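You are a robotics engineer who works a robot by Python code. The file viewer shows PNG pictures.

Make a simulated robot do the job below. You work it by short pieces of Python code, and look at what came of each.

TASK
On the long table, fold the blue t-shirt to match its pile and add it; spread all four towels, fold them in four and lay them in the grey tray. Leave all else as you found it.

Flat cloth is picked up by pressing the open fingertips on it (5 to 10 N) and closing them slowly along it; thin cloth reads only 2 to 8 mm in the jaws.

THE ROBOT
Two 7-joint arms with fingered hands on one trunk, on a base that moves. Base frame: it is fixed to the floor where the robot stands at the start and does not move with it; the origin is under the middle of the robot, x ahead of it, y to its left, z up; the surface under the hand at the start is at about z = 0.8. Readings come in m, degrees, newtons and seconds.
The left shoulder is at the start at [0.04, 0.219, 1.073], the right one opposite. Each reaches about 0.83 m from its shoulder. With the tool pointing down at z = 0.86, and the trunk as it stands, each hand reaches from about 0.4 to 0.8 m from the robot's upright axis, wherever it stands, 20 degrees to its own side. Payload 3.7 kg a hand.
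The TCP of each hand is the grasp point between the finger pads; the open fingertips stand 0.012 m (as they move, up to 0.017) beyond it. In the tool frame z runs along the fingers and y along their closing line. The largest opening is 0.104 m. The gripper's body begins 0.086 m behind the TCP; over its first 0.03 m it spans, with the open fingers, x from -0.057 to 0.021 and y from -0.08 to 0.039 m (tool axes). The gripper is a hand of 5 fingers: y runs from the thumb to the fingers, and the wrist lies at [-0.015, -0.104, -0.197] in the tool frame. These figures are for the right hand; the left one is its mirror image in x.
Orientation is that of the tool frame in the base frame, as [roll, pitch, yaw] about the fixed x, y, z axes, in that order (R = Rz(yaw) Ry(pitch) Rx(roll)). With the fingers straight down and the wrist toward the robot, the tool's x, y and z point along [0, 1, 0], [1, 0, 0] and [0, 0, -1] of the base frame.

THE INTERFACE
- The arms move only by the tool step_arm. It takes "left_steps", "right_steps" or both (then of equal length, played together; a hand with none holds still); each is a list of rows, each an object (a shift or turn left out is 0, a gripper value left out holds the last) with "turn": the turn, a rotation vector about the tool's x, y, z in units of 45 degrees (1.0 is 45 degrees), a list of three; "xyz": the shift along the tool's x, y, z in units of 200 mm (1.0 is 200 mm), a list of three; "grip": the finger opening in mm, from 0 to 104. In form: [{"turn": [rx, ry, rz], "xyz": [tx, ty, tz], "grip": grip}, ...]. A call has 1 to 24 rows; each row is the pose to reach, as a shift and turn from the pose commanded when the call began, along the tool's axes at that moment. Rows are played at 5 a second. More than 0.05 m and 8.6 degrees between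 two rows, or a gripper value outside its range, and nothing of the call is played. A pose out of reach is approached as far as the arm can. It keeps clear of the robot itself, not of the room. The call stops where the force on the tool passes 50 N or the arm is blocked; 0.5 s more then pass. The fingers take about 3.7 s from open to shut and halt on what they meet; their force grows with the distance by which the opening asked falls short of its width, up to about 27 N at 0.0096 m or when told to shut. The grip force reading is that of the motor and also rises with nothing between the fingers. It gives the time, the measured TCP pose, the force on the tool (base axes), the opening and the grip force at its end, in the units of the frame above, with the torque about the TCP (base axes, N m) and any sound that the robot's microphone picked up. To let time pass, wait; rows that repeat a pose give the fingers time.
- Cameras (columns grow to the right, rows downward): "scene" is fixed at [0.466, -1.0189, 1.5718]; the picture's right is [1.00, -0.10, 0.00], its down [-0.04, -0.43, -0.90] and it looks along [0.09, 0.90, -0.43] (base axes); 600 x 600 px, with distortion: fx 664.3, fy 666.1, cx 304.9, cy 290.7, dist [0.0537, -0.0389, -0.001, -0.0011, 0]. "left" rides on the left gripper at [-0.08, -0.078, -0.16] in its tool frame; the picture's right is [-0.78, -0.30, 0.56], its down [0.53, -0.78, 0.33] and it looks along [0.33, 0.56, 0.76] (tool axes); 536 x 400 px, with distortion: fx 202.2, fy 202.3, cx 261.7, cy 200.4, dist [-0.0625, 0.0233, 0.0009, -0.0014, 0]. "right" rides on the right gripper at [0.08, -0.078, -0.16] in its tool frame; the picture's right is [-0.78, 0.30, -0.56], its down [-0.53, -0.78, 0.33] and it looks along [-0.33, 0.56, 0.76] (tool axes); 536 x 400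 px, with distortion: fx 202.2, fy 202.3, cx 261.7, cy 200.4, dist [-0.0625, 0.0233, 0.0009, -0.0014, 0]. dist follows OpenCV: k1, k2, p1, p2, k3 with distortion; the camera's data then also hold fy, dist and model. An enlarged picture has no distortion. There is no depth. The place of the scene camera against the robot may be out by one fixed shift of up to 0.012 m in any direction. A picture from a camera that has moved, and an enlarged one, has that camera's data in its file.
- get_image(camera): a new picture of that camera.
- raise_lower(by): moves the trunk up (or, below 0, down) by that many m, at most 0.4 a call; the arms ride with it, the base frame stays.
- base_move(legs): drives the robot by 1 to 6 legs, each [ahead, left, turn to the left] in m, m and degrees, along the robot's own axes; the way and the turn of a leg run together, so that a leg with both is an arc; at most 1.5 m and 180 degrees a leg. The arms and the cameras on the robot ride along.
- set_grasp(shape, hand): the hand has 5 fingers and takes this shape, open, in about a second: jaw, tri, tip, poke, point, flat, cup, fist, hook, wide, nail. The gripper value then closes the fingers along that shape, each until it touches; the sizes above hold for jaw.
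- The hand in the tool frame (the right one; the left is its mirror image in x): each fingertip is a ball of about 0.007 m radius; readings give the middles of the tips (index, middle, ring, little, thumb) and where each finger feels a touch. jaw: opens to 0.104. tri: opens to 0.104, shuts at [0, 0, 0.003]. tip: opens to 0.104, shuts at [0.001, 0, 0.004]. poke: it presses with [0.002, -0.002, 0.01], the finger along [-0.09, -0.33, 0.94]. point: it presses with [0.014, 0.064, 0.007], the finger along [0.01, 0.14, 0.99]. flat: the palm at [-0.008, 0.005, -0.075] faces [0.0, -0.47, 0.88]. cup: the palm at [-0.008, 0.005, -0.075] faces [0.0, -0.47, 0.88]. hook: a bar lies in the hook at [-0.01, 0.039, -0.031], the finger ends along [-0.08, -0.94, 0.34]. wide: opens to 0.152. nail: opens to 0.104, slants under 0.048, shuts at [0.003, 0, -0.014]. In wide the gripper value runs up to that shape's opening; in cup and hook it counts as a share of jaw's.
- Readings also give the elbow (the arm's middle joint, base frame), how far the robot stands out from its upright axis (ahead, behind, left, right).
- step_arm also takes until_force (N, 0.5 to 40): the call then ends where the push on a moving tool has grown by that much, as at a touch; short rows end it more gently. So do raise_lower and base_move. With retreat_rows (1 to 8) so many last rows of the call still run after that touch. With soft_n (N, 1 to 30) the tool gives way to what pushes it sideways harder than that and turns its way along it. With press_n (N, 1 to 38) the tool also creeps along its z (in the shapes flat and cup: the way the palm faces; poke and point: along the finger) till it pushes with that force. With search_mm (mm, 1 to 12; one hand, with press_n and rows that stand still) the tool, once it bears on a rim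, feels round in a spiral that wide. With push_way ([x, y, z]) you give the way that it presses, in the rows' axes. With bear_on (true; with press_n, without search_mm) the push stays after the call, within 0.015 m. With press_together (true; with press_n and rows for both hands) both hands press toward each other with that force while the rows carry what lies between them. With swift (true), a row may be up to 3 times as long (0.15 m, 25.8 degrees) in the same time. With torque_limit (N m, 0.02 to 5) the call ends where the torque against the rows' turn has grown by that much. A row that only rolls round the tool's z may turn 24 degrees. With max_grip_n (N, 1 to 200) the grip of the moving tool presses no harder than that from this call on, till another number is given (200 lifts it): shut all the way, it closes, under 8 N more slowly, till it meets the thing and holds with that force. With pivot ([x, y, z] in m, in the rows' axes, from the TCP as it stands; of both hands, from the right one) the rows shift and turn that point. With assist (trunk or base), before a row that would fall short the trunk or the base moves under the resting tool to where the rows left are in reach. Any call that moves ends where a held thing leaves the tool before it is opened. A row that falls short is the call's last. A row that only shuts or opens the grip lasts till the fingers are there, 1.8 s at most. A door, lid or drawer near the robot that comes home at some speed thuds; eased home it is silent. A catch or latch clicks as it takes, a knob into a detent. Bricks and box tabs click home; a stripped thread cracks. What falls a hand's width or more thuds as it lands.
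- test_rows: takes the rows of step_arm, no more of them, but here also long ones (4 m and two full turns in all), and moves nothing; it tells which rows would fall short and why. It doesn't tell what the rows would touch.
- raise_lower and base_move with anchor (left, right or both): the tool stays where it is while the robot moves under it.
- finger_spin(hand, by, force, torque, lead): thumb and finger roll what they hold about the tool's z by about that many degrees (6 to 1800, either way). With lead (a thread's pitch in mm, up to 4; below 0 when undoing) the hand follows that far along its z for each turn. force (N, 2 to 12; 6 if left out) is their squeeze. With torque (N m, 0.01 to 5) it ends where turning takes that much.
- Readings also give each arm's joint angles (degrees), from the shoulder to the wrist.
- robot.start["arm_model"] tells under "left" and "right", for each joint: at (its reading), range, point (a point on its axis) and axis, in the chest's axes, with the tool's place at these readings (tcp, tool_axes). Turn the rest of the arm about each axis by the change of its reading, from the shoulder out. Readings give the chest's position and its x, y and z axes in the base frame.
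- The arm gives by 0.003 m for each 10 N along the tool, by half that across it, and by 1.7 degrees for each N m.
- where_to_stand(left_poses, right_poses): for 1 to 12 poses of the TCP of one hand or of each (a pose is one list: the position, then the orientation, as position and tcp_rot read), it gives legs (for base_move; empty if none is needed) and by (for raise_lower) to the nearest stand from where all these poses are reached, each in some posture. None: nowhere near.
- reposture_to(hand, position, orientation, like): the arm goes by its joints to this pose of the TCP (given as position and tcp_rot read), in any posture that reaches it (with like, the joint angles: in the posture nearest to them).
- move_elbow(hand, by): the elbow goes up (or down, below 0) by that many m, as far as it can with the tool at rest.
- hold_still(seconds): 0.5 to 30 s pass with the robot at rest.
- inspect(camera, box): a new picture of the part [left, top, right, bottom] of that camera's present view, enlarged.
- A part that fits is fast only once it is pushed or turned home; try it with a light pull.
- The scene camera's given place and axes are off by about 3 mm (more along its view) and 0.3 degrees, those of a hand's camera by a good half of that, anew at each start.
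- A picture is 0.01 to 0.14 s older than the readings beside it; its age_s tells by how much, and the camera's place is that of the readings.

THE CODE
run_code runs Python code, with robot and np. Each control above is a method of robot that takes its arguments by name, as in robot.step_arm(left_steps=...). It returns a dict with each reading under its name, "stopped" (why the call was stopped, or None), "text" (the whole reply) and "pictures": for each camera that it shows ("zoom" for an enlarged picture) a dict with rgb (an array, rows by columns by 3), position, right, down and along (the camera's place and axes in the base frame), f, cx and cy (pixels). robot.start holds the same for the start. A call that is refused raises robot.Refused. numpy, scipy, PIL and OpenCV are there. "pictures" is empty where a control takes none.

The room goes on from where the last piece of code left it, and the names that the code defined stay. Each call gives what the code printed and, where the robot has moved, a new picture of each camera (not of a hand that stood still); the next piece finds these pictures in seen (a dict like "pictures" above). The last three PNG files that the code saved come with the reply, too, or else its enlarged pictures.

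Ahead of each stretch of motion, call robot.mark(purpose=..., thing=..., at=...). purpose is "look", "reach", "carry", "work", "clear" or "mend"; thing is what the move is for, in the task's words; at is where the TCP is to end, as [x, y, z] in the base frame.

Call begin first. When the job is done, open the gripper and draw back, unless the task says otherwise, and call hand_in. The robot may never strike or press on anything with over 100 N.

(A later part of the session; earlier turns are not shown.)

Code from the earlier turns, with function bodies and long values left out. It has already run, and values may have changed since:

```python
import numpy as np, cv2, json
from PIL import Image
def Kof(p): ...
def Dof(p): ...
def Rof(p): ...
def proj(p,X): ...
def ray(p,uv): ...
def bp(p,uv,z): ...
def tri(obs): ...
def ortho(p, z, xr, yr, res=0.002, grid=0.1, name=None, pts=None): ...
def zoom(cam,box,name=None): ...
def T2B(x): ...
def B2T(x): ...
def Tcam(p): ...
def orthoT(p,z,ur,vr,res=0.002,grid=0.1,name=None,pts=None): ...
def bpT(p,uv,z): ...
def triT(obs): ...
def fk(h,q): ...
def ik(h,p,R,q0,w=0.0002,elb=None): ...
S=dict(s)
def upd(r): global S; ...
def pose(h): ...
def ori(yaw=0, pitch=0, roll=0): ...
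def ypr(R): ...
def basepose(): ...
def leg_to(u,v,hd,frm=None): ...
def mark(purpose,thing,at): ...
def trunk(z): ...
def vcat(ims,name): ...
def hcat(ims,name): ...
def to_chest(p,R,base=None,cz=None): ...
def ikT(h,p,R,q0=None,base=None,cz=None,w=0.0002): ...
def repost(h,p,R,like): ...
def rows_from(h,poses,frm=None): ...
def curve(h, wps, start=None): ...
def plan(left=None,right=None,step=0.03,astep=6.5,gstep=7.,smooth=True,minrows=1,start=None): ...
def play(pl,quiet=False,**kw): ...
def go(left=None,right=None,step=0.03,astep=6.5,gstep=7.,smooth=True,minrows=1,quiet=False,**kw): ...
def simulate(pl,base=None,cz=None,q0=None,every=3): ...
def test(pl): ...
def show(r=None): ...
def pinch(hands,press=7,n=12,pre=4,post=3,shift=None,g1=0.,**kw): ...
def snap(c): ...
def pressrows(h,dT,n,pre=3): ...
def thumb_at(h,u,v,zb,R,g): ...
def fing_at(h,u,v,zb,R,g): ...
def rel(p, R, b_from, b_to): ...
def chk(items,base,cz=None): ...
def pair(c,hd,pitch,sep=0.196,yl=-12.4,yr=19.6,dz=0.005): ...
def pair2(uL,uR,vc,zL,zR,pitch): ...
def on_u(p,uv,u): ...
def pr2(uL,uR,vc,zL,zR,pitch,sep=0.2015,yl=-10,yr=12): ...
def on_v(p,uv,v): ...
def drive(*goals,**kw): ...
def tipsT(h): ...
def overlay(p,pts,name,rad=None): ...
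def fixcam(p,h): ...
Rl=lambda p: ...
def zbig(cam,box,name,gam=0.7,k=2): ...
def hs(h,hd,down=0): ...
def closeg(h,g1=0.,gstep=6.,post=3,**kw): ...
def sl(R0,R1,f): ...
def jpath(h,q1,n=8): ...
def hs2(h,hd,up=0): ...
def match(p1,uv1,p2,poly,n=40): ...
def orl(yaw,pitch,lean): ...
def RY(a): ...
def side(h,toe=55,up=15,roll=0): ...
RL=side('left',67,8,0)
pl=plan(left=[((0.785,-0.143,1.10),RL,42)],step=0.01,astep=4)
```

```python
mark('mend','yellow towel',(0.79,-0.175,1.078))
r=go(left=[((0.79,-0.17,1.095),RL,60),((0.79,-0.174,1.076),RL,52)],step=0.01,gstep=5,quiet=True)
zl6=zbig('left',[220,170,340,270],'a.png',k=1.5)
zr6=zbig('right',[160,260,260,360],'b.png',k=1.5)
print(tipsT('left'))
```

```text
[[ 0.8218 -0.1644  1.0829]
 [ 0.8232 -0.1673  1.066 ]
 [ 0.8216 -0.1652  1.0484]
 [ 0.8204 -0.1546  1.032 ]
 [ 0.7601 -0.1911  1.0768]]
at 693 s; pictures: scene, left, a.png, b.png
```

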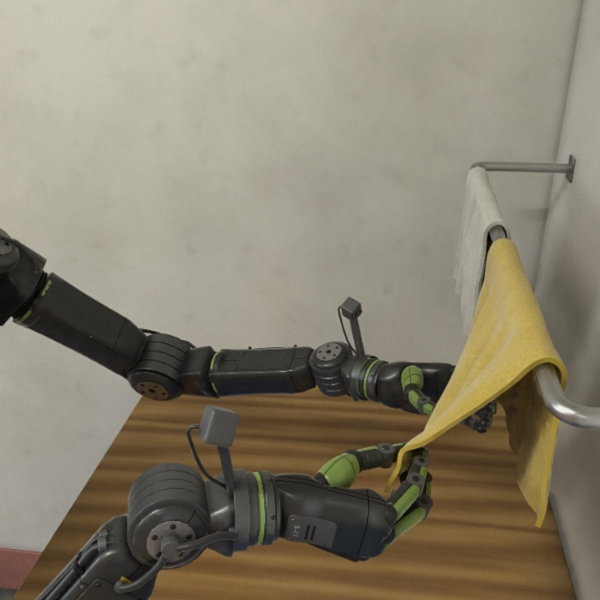

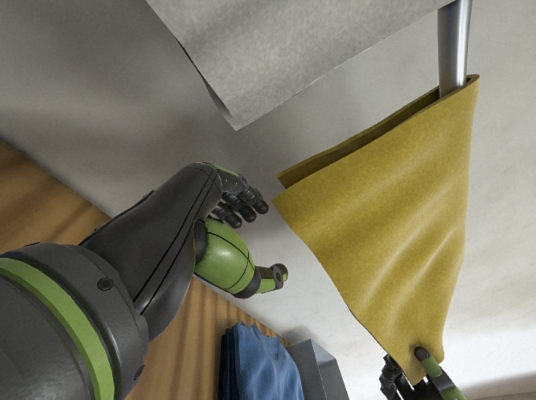

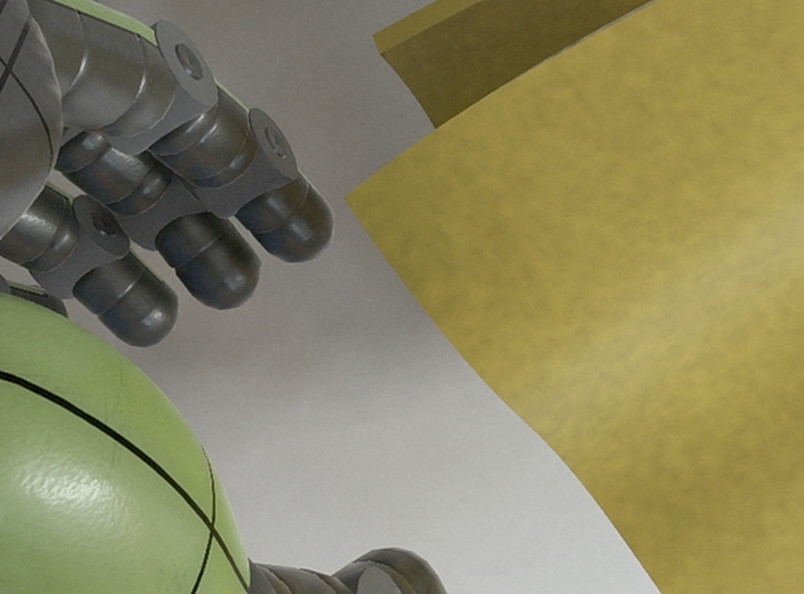

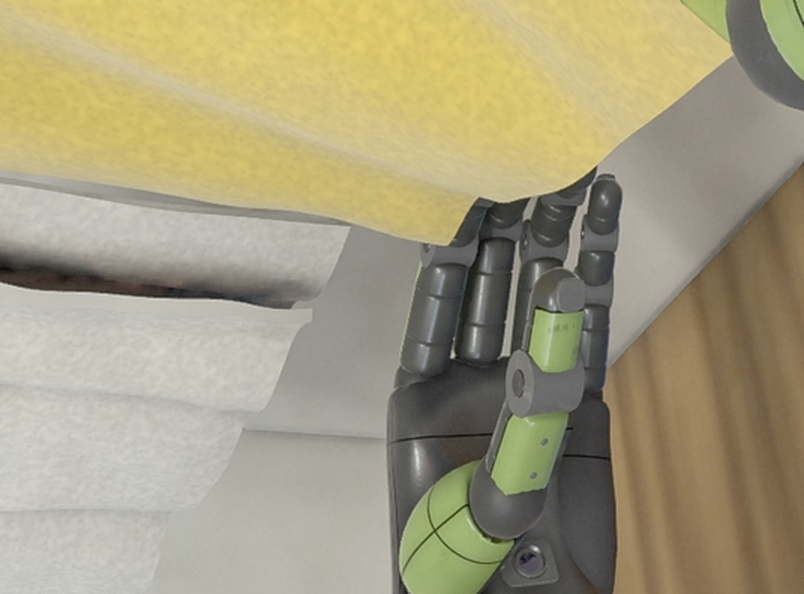

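```python
T=tipsT('left')
pr_=proj(zr6,T2B(T))*1.5;print(np.round(pr_));print(np.round(proj(zl6,T2B(T))*1.5))
off=np.array([560,291])-pr_[4];print(off)
for o in [np.array([35,2]),off]:
    print('corner',triT([(zl6,np.array([345,200])/1.5),(zr6,(np.array([452,246])-o)/1.5)]))
for zz in [1.095,1.10,1.105]:
    print(zz,np.round(bpT(zl6,np.array([[345,200],[410,290],[480,380],[550,445],[610,520],[660,594]])/1.5,zz),3).tolist())
print(np.round(bpT(zl6,np.array([[374,40],[385,55],[436,125]])/1.5,1.11),3))
```

```text
[[459. 149.]
 [507. 148.]
 [550. 163.]
 [576. 190.]
 [527. 289.]]
[[300. 223.]
 [229. 272.]
 [144. 315.]
 [ 36. 324.]
 [404. 606.]]
[32.9194  1.5403]
corner (array([ 0.7969, -0.1492,  1.0945]), [0.0034, 0.0034])
corner (array([ 0.7968, -0.1493,  1.0942]), [0.0038, 0.0038])
1.095 [[0.809, -0.156, 1.095], [0.808, -0.178, 1.095], [0.809, -0.206, 1.095], [0.825, -0.249, 1.095], [0.83, -0.287, 1.095], [0.826, -0.315, 1.095]]
1.1 [[0.788, -0.142, 1.1], [0.787, -0.161, 1.1], [0.788, -0.185, 1.1], [0.802, -0.222, 1.1], [0.806, -0.255, 1.1], [0.803, -0.28, 1.1]]
1.105 [[0.767, -0.127, 1.105], [0.766, -0.143, 1.105], [0.767, -0.164, 1.105], [0.779, -0.195, 1.105], [0.782, -0.223, 1.105], [0.779, -0.244, 1.105]]
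[[ 0.837 -0.148  1.11 ]
 [ 0.838 -0.153  1.11 ]
 [ 0.844 -0.175  1.11 ]]
at 693 s; pictures: none, as the robot has not moved
```

```python
mark('reach','yellow towel',(0.788,-0.175,1.117))
r=go(left=[((0.788,-0.175,1.117),RL,52)],step=0.009,quiet=True)
zl6=zbig('left',[220,170,340,270],'a.png',k=1.5)
zr6=zbig('right',[160,260,260,360],'b.png',k=1.5)
print(tipsT('left'))
```

```text
[[ 0.82   -0.1646  1.1232]
 [ 0.8215 -0.1675  1.1063]
 [ 0.8199 -0.1654  1.0888]
 [ 0.8188 -0.1548  1.0724]
 [ 0.7584 -0.1913  1.117 ]]
at 695 s; pictures: scene, left, a.png, b.png
```

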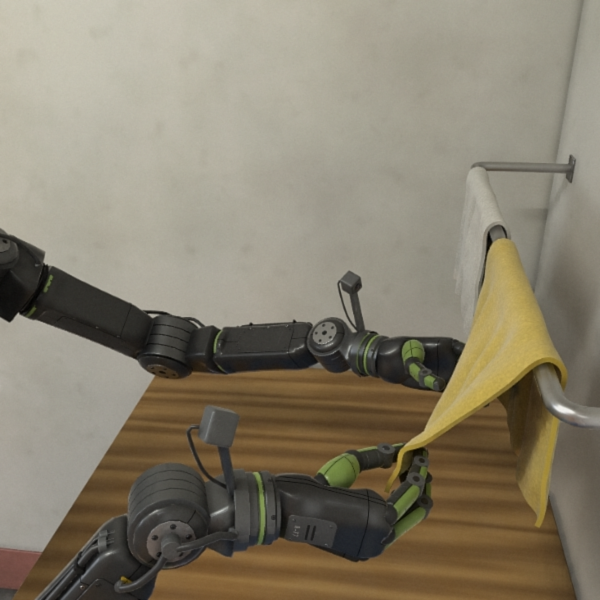

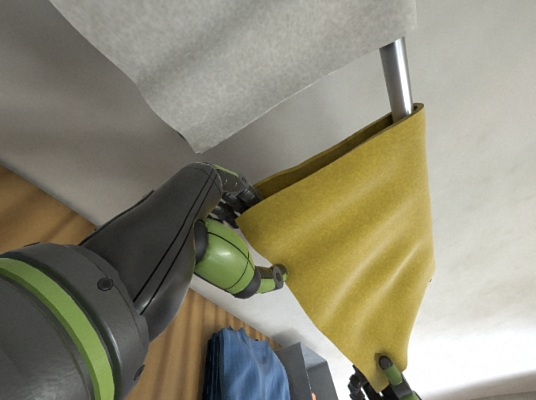

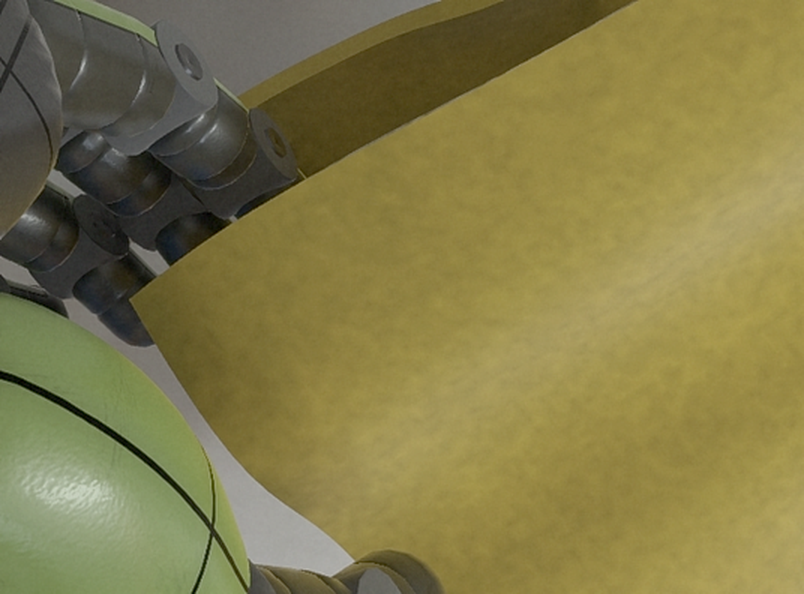

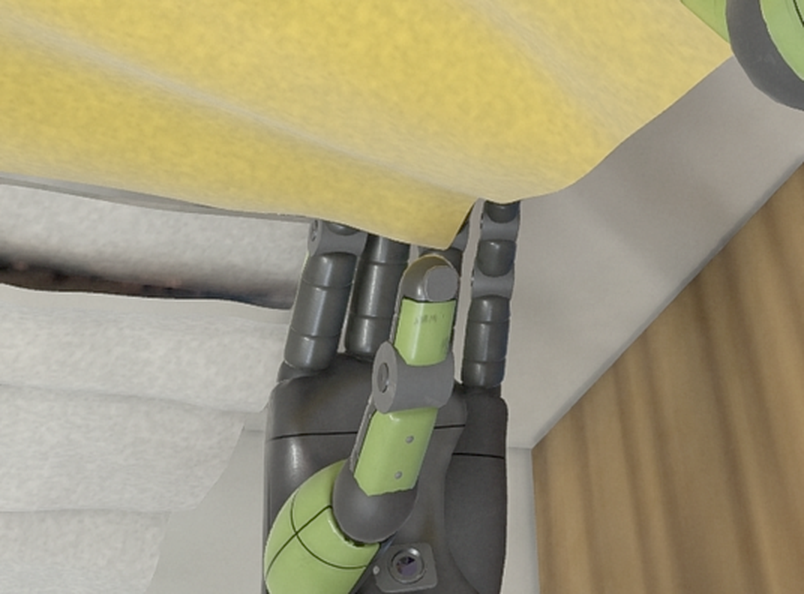

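```python
r=closeg('left',0.,max_grip_n=14);show(r)
zl6=zbig('left',[200,150,340,290],'a.png',k=1.5)
zr6=zbig('right',[160,260,260,360],'b.png',k=1.5)
```

```text
| left_mean force: [-0.54, -0.68, -1.18]
  | right_mean force: [1.6, 0.54, -0.69]
  | stops so far: 1
L [ 0.7881 -0.1745  1.1168] [ 23.    0.1 -98.2] F [-0.3 -0.9 -1.2] open 0.0084 gf 14.0 q [ 49  21 -28  68  93 -16  40] elb [0.34 0.03 1.01]
R [ 0.7214 -0.376   1.1497] [-33.  -12.7  89.8] F [ 1.4  1.1 -0.7] open 0.0046 gf 13.6 q [ 41  14 -19 100  22 -51 108] elb [ 0.32 -0.58  0.98]
t 699.2 base [ 0.058 -0.295  0.3  ] chest z 1.195 out [0.77, 0.32, 0.4, 0.36]
at 700 s; pictures: scene, left, a.png, b.png
```

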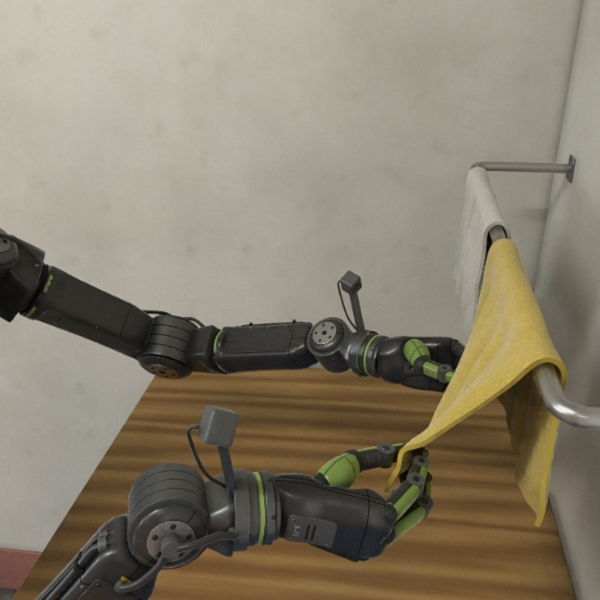

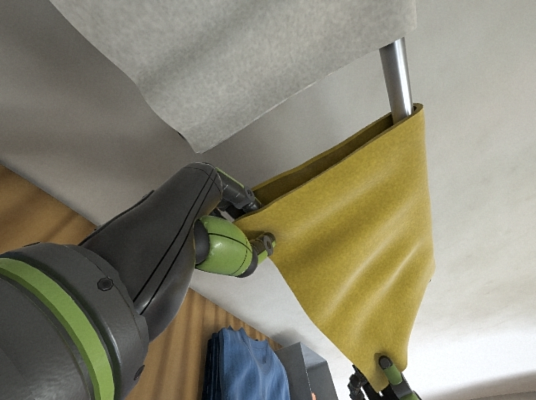

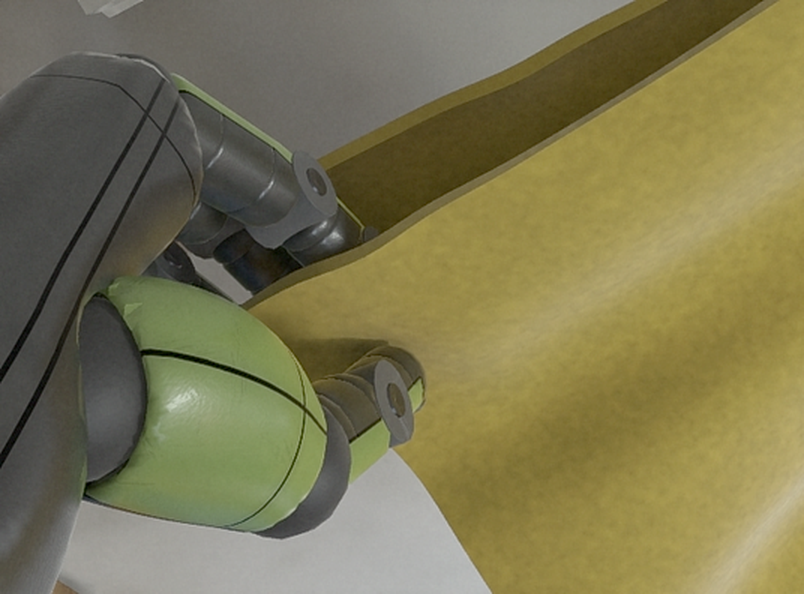

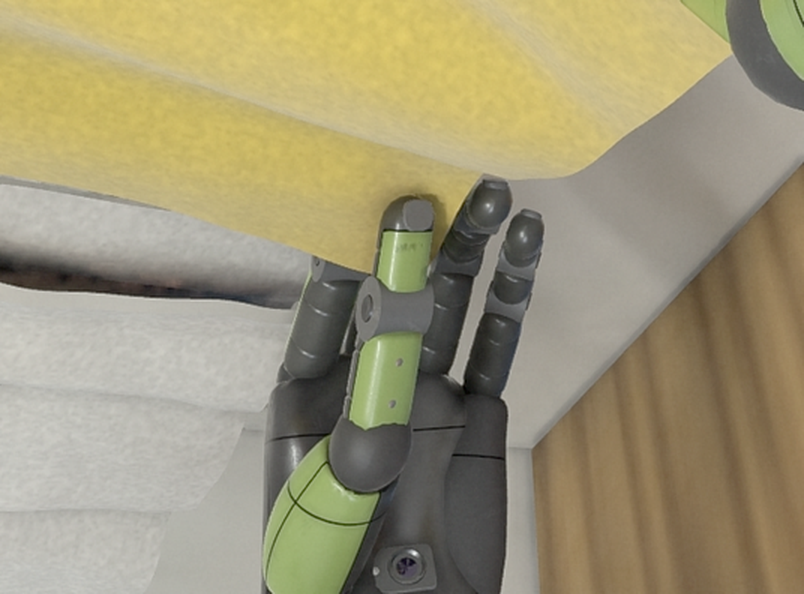

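```python
def two(u,z,toe,up,roll,vc=-0.275,sep=0.213,g=0,dz=0.0):
    return ((u,vc+sep/2,z+dz),side('left',toe,up,roll),g),((u,vc-sep/2,z),side('right',toe,up,roll),g)
W=[two(0.705,1.16,58,8,18),two(0.63,1.20,55,8,35)]
pl=plan(left=[w[0] for w in W],right=[w[1] for w in W],step=0.02)
simulate(pl)
b2=(-0.04,-0.295,0.3)
qq={h:None for h in ['left','right']}
for k,h in enumerate(['left','right']):
    q=np.array(S[h+'_joint angles'])
    for (p,R,g) in pl[h]: q=ikT(h,p,R,q)[0]
    for w in [two(0.53,1.20,55,8,35),two(0.60,1.21,55,5,48),two(0.68,1.17,55,0,55),two(0.62,1.08,55,0,65),two(0.5,0.97,55,0,75),two(0.4,0.88,55,0,82),two(0.32,0.835,55,0,85)]:
        q,e,a,pts=ikT(h,w[k][0],w[k][1],q,b2)
        print(h[0],np.round(w[k][0],3),np.round(q).astype(int),np.round(pts[3],2),round(e,4),round(a,1))
print([ (j['range']) for j in robot.start['arm_model']['right']['joints']] if 'joints' in robot.start['arm_model']['right'] else robot.start['arm_model']['right'].keys())
```

```text
l 0 [ 0.776 -0.173  1.123] [ 48  22 -28  73  71 -18  64] elb [0.33 0.04 1.01] 
l 3 [ 0.721 -0.169  1.152] [ 41  20 -17  97  33 -47 102] elb [0.31 0.03 0.98] 
l 6 [ 0.656 -0.169  1.186] [ 47  22 -17 113  32 -79 117] elb [0.33 0.04 1.01] 
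l 8 [ 0.63  -0.169  1.2  ] [ 52  22 -16 116  35 -92 122] elb [0.34 0.04 1.03] 
r 0 [ 0.721 -0.377  1.15 ] [ 41  14 -19  99  22 -51 107] elb [ 0.32 -0.58  0.98] 
r 3 [ 0.71  -0.381  1.157] [ 42  15 -18 102  23 -55 109] elb [ 0.32 -0.59  0.98] 
r 6 [ 0.665 -0.382  1.182] [ 47  16 -18 111  25 -80 117] elb [ 0.34 -0.59  1.  ] 
r 8 [ 0.63  -0.382  1.2  ] [ 52  15 -18 116  28 -95 122] elb [ 0.35 -0.59  1.02] 
l [ 0.53  -0.169  1.2  ] [ 51  19 -14 117  32 -94 119] [0.24 0.03 1.02] 0.0 0.0
l [ 0.6   -0.169  1.21 ] [  67   14  -16   88   37 -100  113] [0.29 0.   1.09] 0.0 0.0
l [ 0.68  -0.169  1.17 ] [ 80   9 -19  50  37 -90  99] [ 0.31 -0.03  1.16] 0.0 0.0
l [ 0.62  -0.169  1.08 ] [ 67  16 -25  69  46 -98 109] [0.29 0.01 1.09] 0.0 0.0
l [ 0.5   -0.169  0.97 ] [  45   26  -27   97   53 -102  123] [0.22 0.06 1.  ] 0.0 0.0
l [ 0.4   -0.169  0.88 ] [ 27  33 -29 111  55 -97 130] [0.14 0.09 0.96] 0.0 0.0
l [ 0.32  -0.169  0.835] [ 14  39 -30 122  53 -92 135] [0.07 0.12 0.95] 0.0 0.0
r [ 0.53  -0.382  1.2  ] [ 52  16 -18 117  28 -95 123] [ 0.26 -0.59  1.02] 0.0 0.0
r [ 0.6   -0.382  1.21 ] [ 68  12 -19  89  35 -99 117] [ 0.3  -0.57  1.1 ] 0.0 0.0
r [ 0.68  -0.382  1.17 ] [ 80   6 -20  51  35 -90 102] [ 0.32 -0.54  1.16] 0.0 0.0
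r [ 0.62  -0.382  1.08 ] [ 67  12 -25  69  43 -98 112] [ 0.3  -0.57  1.09] 0.0 0.0
r [ 0.5   -0.382  0.97 ] [  45   21  -28   97   49 -103  126] [ 0.23 -0.62  1.  ] 0.0 0.0
r [ 0.4   -0.382  0.88 ] [  28   28  -30  112   50 -100  133] [ 0.15 -0.65  0.95] 0.0 0.0
r [ 0.32  -0.382  0.835] [ 14  33 -32 122  47 -95 137] [ 0.09 -0.67  0.94] 0.0 0.0
dict_keys(['at', 'range', 'point', 'axis', 'slides', 'tcp', 'tool_axes'])
at 700 s; pictures: none, as the robot has not moved
```

```python
print(robot.start['arm_model']['right']['range']);print(robot.start['arm_model']['left']['range'])
test(pl)
```

```text
[[-66.0, 170.0], [-23.0, 147.0], [-147.0, 147.0], [2.0, 144.0], [-164.0, 164.0], [-115.0, 115.0], [-172.0, 172.0]]
[[-66.0, 170.0], [-23.0, 147.0], [-147.0, 147.0], [2.0, 144.0], [-164.0, 164.0], [-115.0, 115.0], [-172.0, 172.0]]
every row is in reach
left fingertips at the last pose, as now bent (base frame): [[0.585, -0.312, 1.199], [0.575, -0.311, 1.185], [0.564, -0.31, 1.174], [0.553, -0.298, 1.161], [0.57, -0.314, 1.202]]
right fingertips at the last pose, as now bent (base frame): [[0.531, -0.524, 1.2], [0.523, -0.521, 1.186], [0.511, -0.516, 1.174], [0.496, -0.522, 1.163], [0.52, -0.516, 1.201]]
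at 701 s; pictures: scene
```

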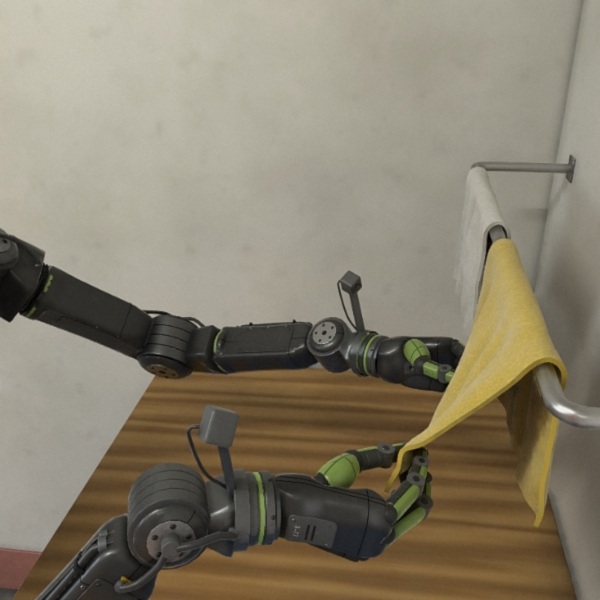

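```python
mark('carry','yellow towel',(0.53,-0.275,1.20))
r=play(pl,quiet=True)
r=drive((-0.04,-0.295,0.0))
```

```text
| stops so far: 1
L [ 0.5312 -0.1718  1.2001] [ 40.5 -28.  -76. ] F [-0.2 -1.1 -1.4] open 0.008 gf 14.1 q [ 51  21 -15 117  34 -94 121] elb [0.25 0.03 1.02]
R [ 0.5316 -0.385   1.1996] [-40.5 -27.9  76.3] F [ 1.2  1.6 -1.3] open 0.0046 gf 14.1 q [ 52  15 -17 117  28 -95 122] elb [ 0.26 -0.59  1.02]
t 705.3 base [-0.039 -0.291  0.   ] chest z 1.1957 out [0.59, 0.32, 0.4, 0.36]
at 705 s; pictures: scene, right, left
```

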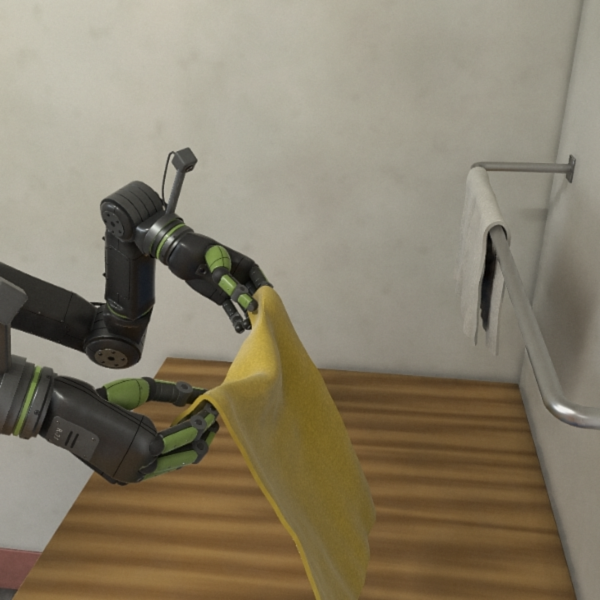

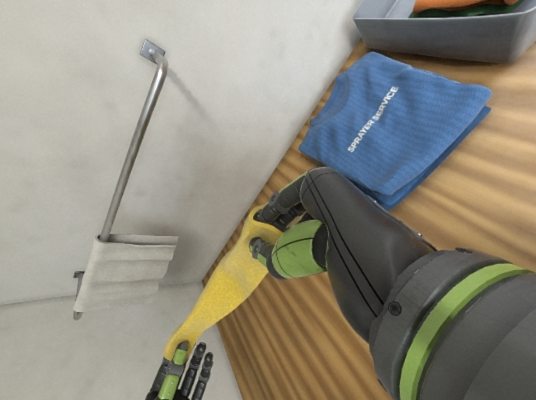

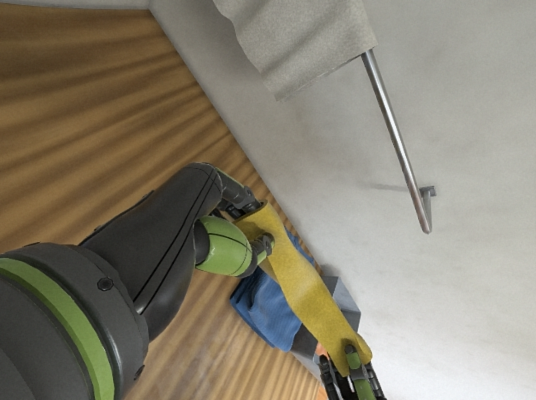

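```python
s1=snap('scene');Image.fromarray(s1['rgb']).resize((900,900)).save('a.png')
print(np.round(proj(s1,T2B(np.array([[0.55,-0.15,0.84],[0.55,-0.4,0.84],[0.55,-0.15,0.8],[0.68,-0.15,0.8],[0.3,-0.15,0.8]])))*1.5))
```

```text
[[ 415.  787.]
 [ 356. 1035.]
 [ 416.  818.]
 [ 547.  832.]
 [ 176.  793.]]
at 707 s; pictures: a.png
```

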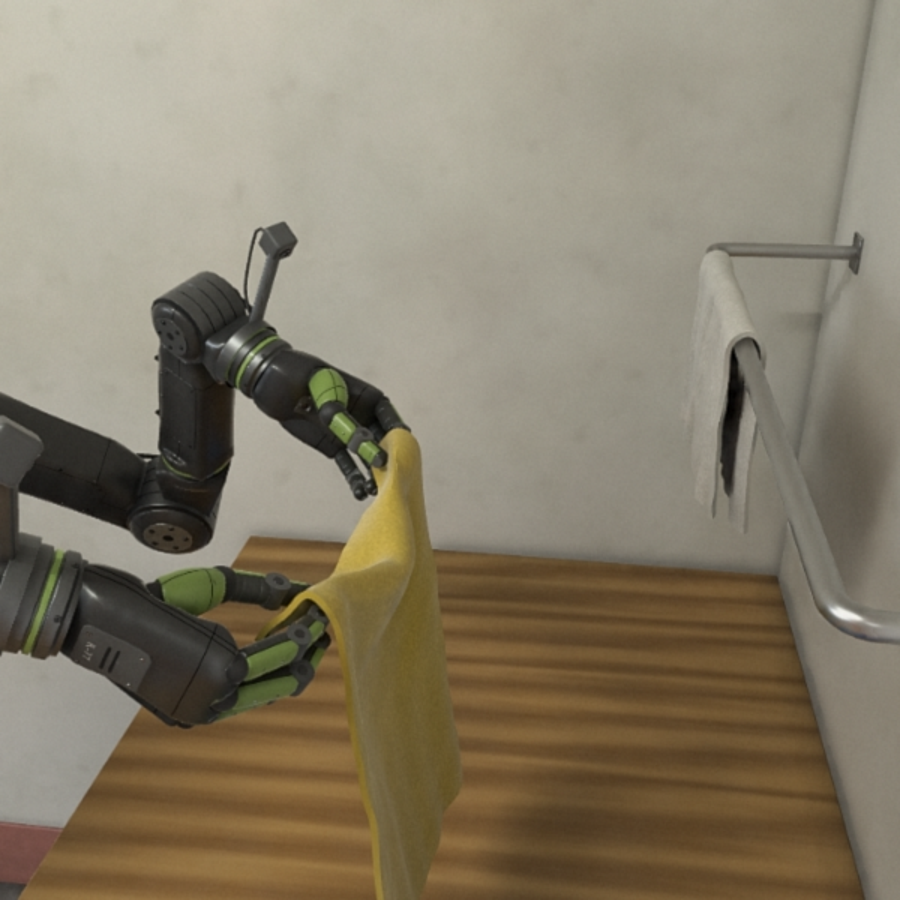

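```python
mark('work','yellow towel',(0.305,-0.275,0.828))
W=[two(0.60,1.205,55,5,45),two(0.645,1.18,55,2,52),two(0.63,1.145,55,0,56),two(0.57,1.095,55,0,62),two(0.48,1.015,55,0,68),two(0.39,0.92,55,0,76),two(0.335,0.855,55,0,80,dz=0.005),two(0.305,0.826,55,0,82,dz=0.007)]
pl=plan(left=[w[0] for w in W],right=[w[1] for w in W],step=0.02)
simulate(pl,every=4);test(pl)
```

```text
l 0 [ 0.545 -0.171  1.202] [ 54  20 -16 112  34 -94 120] elb [0.26 0.03 1.04] 
l 4 [ 0.601 -0.169  1.205] [ 65  16 -18  91  37 -96 115] elb [0.29 0.01 1.08] 
l 8 [ 0.637 -0.169  1.157] [ 71  13 -20  71  40 -96 107] elb [ 0.3  -0.    1.11] 
l 12 [ 0.567 -0.169  1.092] [  59   19  -22   89   47 -104  117] elb [0.27 0.03 1.06] 
l 16 [ 0.487 -0.169  1.022] [  44   24  -21  107   49 -107  125] elb [0.22 0.05 1.  ] 
l 20 [ 0.417 -0.169  0.95 ] [  29   27  -20  118   50 -106  129] elb [0.16 0.07 0.96] 
l 24 [ 0.364 -0.169  0.891] [  17   30  -20  123   48 -102  130] elb [0.1  0.08 0.94] 
l 28 [ 0.324 -0.169  0.85 ] [  8  32 -21 126  45 -98 129] elb [0.06 0.09 0.93] 
l 30 [ 0.305 -0.169  0.833] [  4  32 -21 127  44 -96 129] elb [0.04 0.09 0.93] 
r 0 [ 0.545 -0.384  1.202] [ 54  15 -17 112  29 -95 120] elb [ 0.26 -0.58  1.03] 
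r 4 [ 0.601 -0.382  1.205] [ 65  12 -18  91  33 -97 115] elb [ 0.29 -0.57  1.08] 
r 8 [ 0.637 -0.382  1.157] [ 70   9 -19  71  36 -97 109] elb [ 0.3  -0.55  1.11] 
r 12 [ 0.567 -0.382  1.092] [  59   14  -20   89   41 -106  117] elb [ 0.28 -0.58  1.05] 
r 16 [ 0.487 -0.382  1.022] [  44   17  -20  107   43 -110  124] elb [ 0.23 -0.6   0.99] 
r 20 [ 0.417 -0.382  0.95 ] [  30   21  -21  118   44 -109  129] elb [ 0.17 -0.62  0.95] 
r 24 [ 0.364 -0.382  0.889] [  18   24  -22  123   42 -105  130] elb [ 0.11 -0.63  0.92] 
r 28 [ 0.324 -0.382  0.844] [   8   25  -23  125   40 -100  129] elb [ 0.06 -0.64  0.91] 
r 30 [ 0.305 -0.382  0.826] [  4  26 -24 126  38 -98 129] elb [ 0.04 -0.64  0.91] 
every row is in reach
left fingertips at the last pose, as now bent (base frame): [[0.266, -0.234, 0.822], [0.25, -0.229, 0.82], [0.234, -0.225, 0.823], [0.22, -0.21, 0.826], [0.257, -0.237, 0.835]]
right fingertips at the last pose, as now bent (base frame): [[0.212, -0.446, 0.818], [0.195, -0.442, 0.816], [0.178, -0.438, 0.819], [0.161, -0.445, 0.822], [0.205, -0.439, 0.828]]
at 709 s; pictures: scene
```

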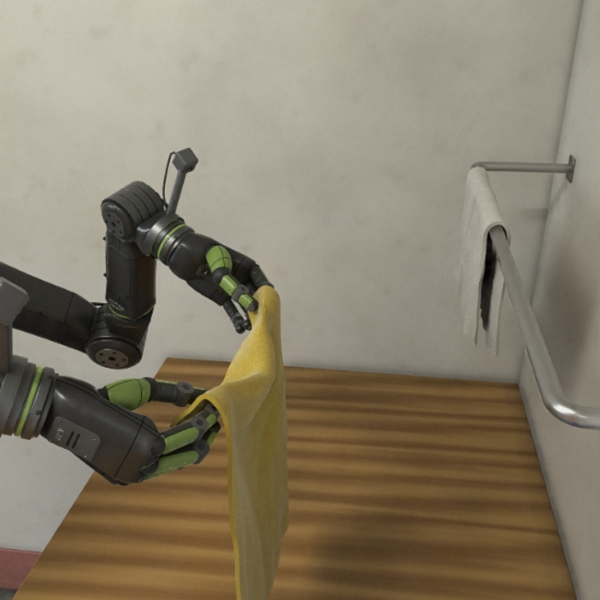

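```python
W1=W[:4]
r=go(left=[w[0] for w in W1],right=[w[1] for w in W1],step=0.015)
s1=snap('scene');z=zbig('scene',[220,380,460,600],'a.png',k=1.5)
```

```text
| stops so far: 1
L [ 0.5706 -0.1689  1.0949] [ 56.  -46.3 -42.8] F [-0.2 -1.  -1.1] open 0.008 gf 13.8 q [  59   19  -20   89   46 -105  116] elb [0.27 0.02 1.06]
R [ 0.5699 -0.3811  1.0953] [-56.  -46.5  42.9] F [ 0.9  2.  -1.9] open 0.0046 gf 13.4 q [  61   16  -25   89   46 -103  121] elb [ 0.28 -0.6   1.06]
t 714.8 base [-0.039 -0.291  0.   ] chest z 1.1956 out [0.63, 0.32, 0.39, 0.37]
at 715 s; pictures: scene, right, left, a.png
```

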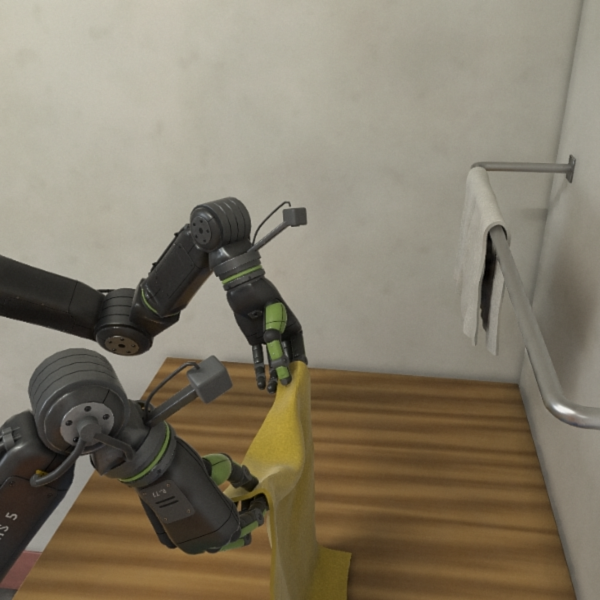

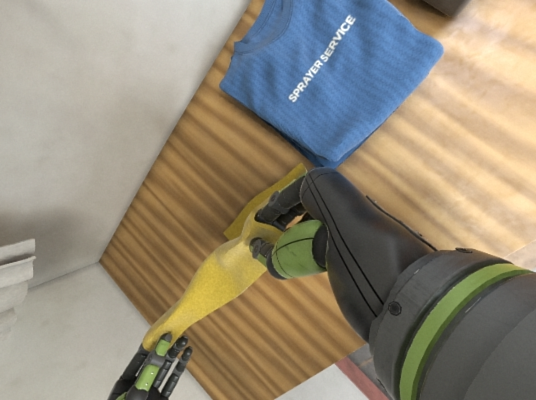

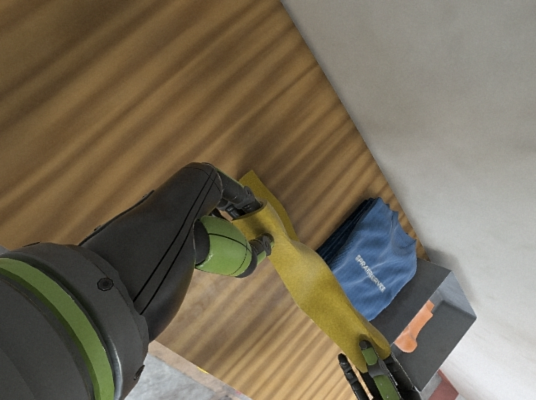

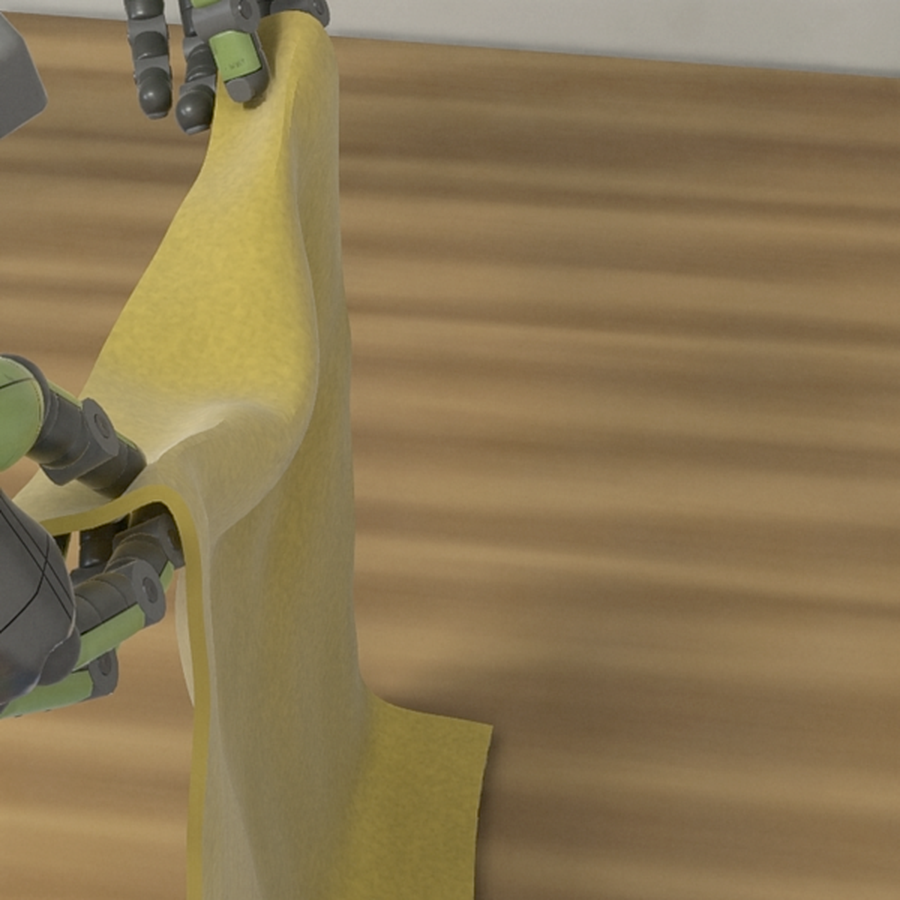

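```python
print(bpT(z,np.array([[493,726],[474,890]])/1.5,0.80))
print(bpT(seen['right'],np.array([[223,234],[303,163]]),0.797),bpT(seen['left'],np.array([[250,170]]),0.80))
W2=[two(0.48,1.015,55,0,68,sep=0.216),two(0.39,0.92,55,0,76,sep=0.216),two(0.33,0.855,55,0,80,dz=0.005,sep=0.216),two(0.297,0.826,55,0,82,dz=0.007,sep=0.216)]
r=go(left=[w[0] for w in W2],right=[w[1] for w in W2],step=0.02)
s1=snap('scene');z=zbig('scene',[60,400,380,600],'a.png',k=1.5)
```

```text
[[ 0.6613 -0.1499  0.8   ]
 [ 0.6603 -0.2279  0.8   ]]
[[ 0.6489 -0.1676  0.797 ]
 [ 0.6143 -0.4473  0.797 ]] [[ 0.6575 -0.1589  0.8   ]]
  | stops so far: 1
L [ 0.2971 -0.1661  0.8326] [ 78.6 -54.3 -14. ] F [-0.4 -0.9 -1. ] open 0.008 gf 14.6 q [  6  42 -27 128  49 -88 135] elb [0.04 0.13 0.96]
R [ 0.2969 -0.3836  0.8254] [-78.7 -53.9  13.8] F [ 0.8  2.6 -2.3] open 0.0046 gf 14.2 q [  9  36 -34 127  42 -91 139] elb [ 0.06 -0.69  0.94]
t 721.1 base [-0.039 -0.291  0.   ] chest z 1.1954 out [0.36, 0.32, 0.5, 0.47]
at 721 s; pictures: scene, right, left, a.png
```

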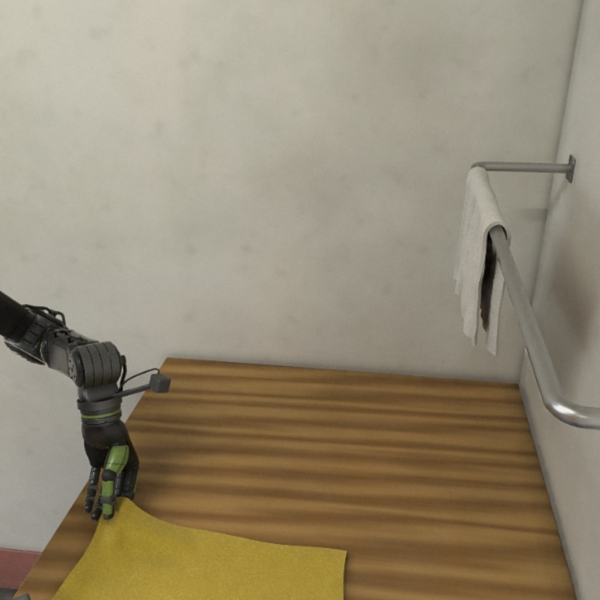

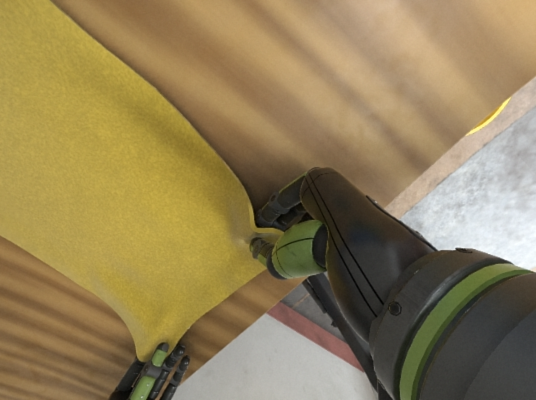

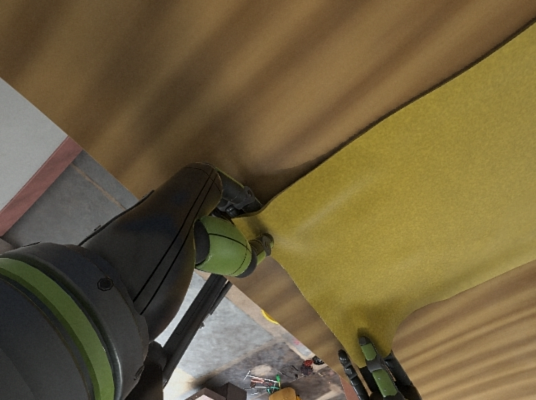

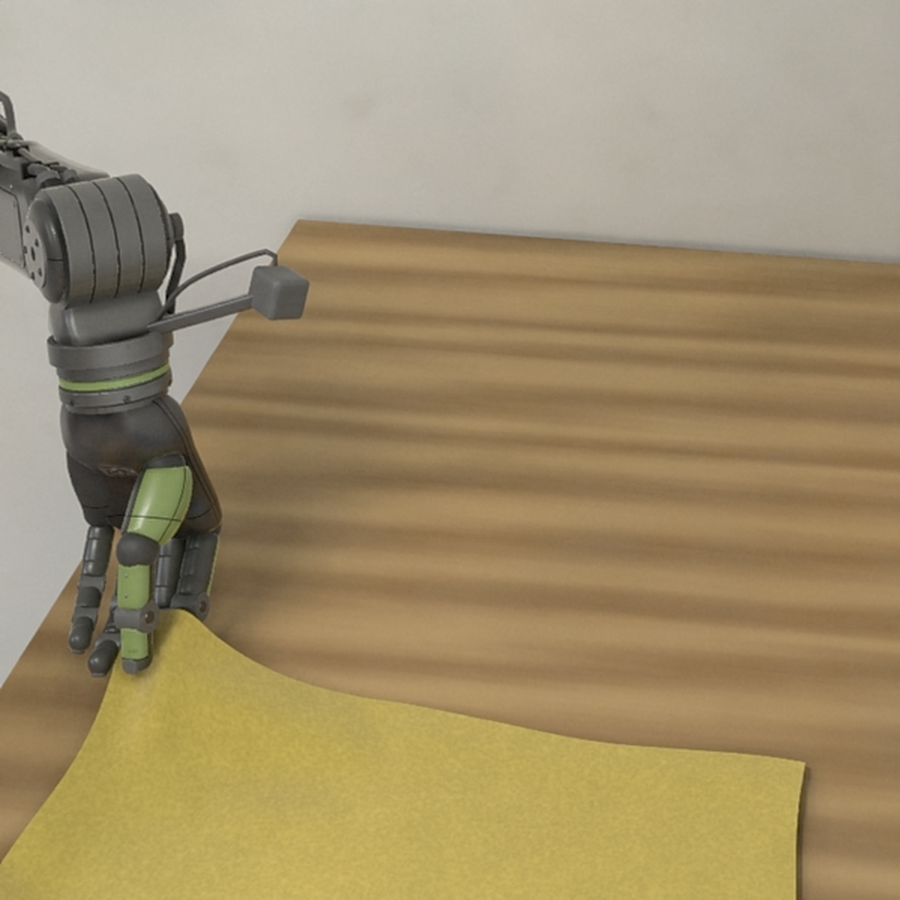

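```python
def foldpath(h,u,vc,yaw,z0,dirn=+1):
    # hems end toward -dirn*v ; sign of pitch so that tool z tilts toward the hems
    s=1 if (yaw<0)==(dirn>0) else -1
    off=0.006 if h=='right' else 0
    P=[(0,z0,0),(-0.02,0.88,8),(-0.06,0.94,20),(-0.09,0.955,28),(-0.08+0.0,0.922,32),(-0.05,0.887,36),(-0.015,0.851,40),(0.015,0.829,42)]
    return [((u,vc+dirn*a,b-(off if i>0 else 0)),ori(yaw,s*c)) for i,(a,b,c) in enumerate(P)]
for h,u,yaw,q0 in [('left',0.615,-90,[50,30,-30,80,40,-40,-40]),('right',0.31,90,[20,40,-30,120,40,-40,-40]),('left',0.31,90,S['left_joint angles']),('right',0.615,90,[50,30,-30,80,40,-40,-40])]:
    q=np.array(q0,float);print(h,u,yaw)
    for p,R in foldpath(h,u,-0.28,yaw,0.815):
        q,e,a,pts=ikT(h,p,R,q)
        print('  ',np.round(p,3),np.round(q).astype(int),'elb',np.round(pts[3],2),'wr',np.round(pts[5],2),round(e,4),round(a,1))
```

```text
left 0.615 -90
   [ 0.615 -0.28   0.815] [ 71  -7 -47   8  81 -64 -90] elb [ 0.3  -0.12  1.1 ] wr [ 0.58 -0.17  1.02] 0.0247 7.3
   [ 0.615 -0.3    0.88 ] [ 75  -7 -41   8  84 -70 -89] elb [ 0.31 -0.12  1.13] wr [ 0.59 -0.17  1.06] 0.018 5.5
   [ 0.615 -0.34   0.94 ] [ 77  -8 -33   8  87 -72 -90] elb [ 0.31 -0.12  1.14] wr [ 0.6  -0.17  1.09] 0.0157 4.9
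   [ 0.615 -0.37   0.955] [ 76  -9 -29   8  92 -70 -92] elb [ 0.31 -0.13  1.14] wr [ 0.59 -0.18  1.08] 0.0174 5.3
   [ 0.615 -0.36   0.922] [ 72  -7 -28   8  95 -70 -98] elb [ 0.31 -0.12  1.12] wr [ 0.59 -0.17  1.04] 0.0207 6.3
   [ 0.615 -0.33   0.887] [  68   -4  -26    8   98  -71 -104] elb [ 0.3  -0.1   1.09] wr [ 0.58 -0.13  1.  ] 0.0249 7.6
   [ 0.615 -0.295  0.851] [  64   -1  -24    8  101  -73 -110] elb [ 0.29 -0.08  1.07] wr [ 0.57 -0.09  0.96] 0.0317 9.7
   [ 0.615 -0.265  0.829] [  62    2  -23    8  103  -74 -113] elb [ 0.29 -0.07  1.06] wr [ 0.56 -0.06  0.94] 0.0369 11.4
right 0.31 90
   [ 0.31  -0.28   0.815] [ 29  22 -50 108  58 -76 -33] elb [ 0.16 -0.61  0.94] wr [ 0.33 -0.38  1.01] 0.0 0.0
   [ 0.31  -0.3    0.874] [ 37  22 -50 114  59 -90 -23] elb [ 0.19 -0.61  0.97] wr [ 0.33 -0.38  1.08] 0.0 0.0
   [ 0.31  -0.34   0.934] [  50   22  -53  117   66 -104  -14] elb [ 0.24 -0.61  1.01] wr [ 0.33 -0.37  1.16] 0.0 0.0
   [ 0.31  -0.37   0.949] [  55   23  -55  117   69 -111  -11] elb [ 0.25 -0.62  1.03] wr [ 0.33 -0.37  1.17] 0.0 0.0
   [ 0.31  -0.36   0.916] [  53   21  -60  114   63 -110  -12] elb [ 0.25 -0.6   1.02] wr [ 0.33 -0.34  1.14] 0.0 0.0
   [ 0.31  -0.33   0.881] [  53   14  -67  107   57 -109  -11] elb [ 0.25 -0.57  1.01] wr [ 0.33 -0.3   1.1 ] 0.0 0.0
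   [ 0.31  -0.295  0.845] [  52    7  -73   97   52 -106  -11] elb [ 0.26 -0.53  1.01] wr [ 0.33 -0.25  1.06] 0.0 0.0
   [ 0.31  -0.265  0.823] [  52    1  -76   88   50 -104  -11] elb [ 0.25 -0.49  1.  ] wr [ 0.33 -0.21  1.04] 0.0 0.0
left 0.31 90
   [ 0.31  -0.28   0.815] [  68   -1  -99   83   69 -115  172] elb [ 0.29 -0.1   1.07] wr [ 0.32 -0.38  1.01] 0.017 7.0
   [ 0.31 -0.3   0.88] [  74    2  -92   91   76 -115  172] elb [ 0.31 -0.08  1.11] wr [ 0.33 -0.37  1.09] 0.0202 8.9
   [ 0.31 -0.34  0.94] [  74    3  -80   95   78 -115  172] elb [ 0.31 -0.07  1.11] wr [ 0.33 -0.36  1.16] 0.0206 9.3
   [ 0.31  -0.37   0.955] [  69    2  -72   97   72 -115  172] elb [ 0.3  -0.08  1.09] wr [ 0.33 -0.36  1.17] 0.0185 8.3
   [ 0.31  -0.36   0.922] [  58    5  -68  103   62 -115  172] elb [ 0.28 -0.06  1.03] wr [ 0.31 -0.33  1.14] 0.0118 5.3
   [ 0.31  -0.33   0.887] [  49   11  -65  110   54 -115  172] elb [ 0.25 -0.03  1.  ] wr [ 0.3  -0.3   1.11] 0.0017 0.8
   [ 0.31  -0.295  0.851] [  44   20  -65  114   52 -107  167] elb [0.22 0.02 0.98] wr [ 0.29 -0.25  1.07] 0.0 0.0
   [ 0.31  -0.265  0.829] [  40   27  -64  116   51 -101  163] elb [0.2  0.06 0.98] wr [ 0.29 -0.21  1.05] 0.0 0.0
right 0.615 90
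   [ 0.615 -0.28   0.815] [ 71  -8 -63   8  97 -62 -88] elb [ 0.3  -0.45  1.1 ] wr [ 0.58 -0.39  1.02] 0.0264 7.7
   [ 0.615 -0.3    0.874] [ 78  -9 -65   8  90 -69 -81] elb [ 0.31 -0.44  1.14] wr [ 0.59 -0.38  1.09] 0.0185 5.7
   [ 0.615 -0.34   0.934] [ 85  -9 -68   8  83 -79 -76] elb [ 0.31 -0.44  1.18] wr [ 0.6  -0.38  1.16] 0.0147 4.7
   [ 0.615 -0.37   0.949] [ 87  -9 -71   8  78 -82 -75] elb [ 0.31 -0.44  1.18] wr [ 0.6  -0.38  1.17] 0.0143 4.6
   [ 0.615 -0.36   0.916] [ 84 -11 -73   8  76 -79 -73] elb [ 0.31 -0.43  1.17] wr [ 0.59 -0.35  1.14] 0.018 5.7
   [ 0.615 -0.33   0.881] [ 81 -15 -79   8  77 -74 -69] elb [ 0.3  -0.41  1.15] wr [ 0.58 -0.32  1.11] 0.0258 8.1
   [ 0.615 -0.295  0.845] [ 77 -18 -88   8  79 -69 -64] elb [ 0.29 -0.39  1.13] wr [ 0.56 -0.28  1.07] 0.0371 11.5
   [ 0.615 -0.265  0.823] [ 75 -21 -92   8  80 -65 -61] elb [ 0.28 -0.38  1.12] wr [ 0.54 -0.26  1.05] 0.0467 14.2
at 721 s; pictures: none, as the robot has not moved
```

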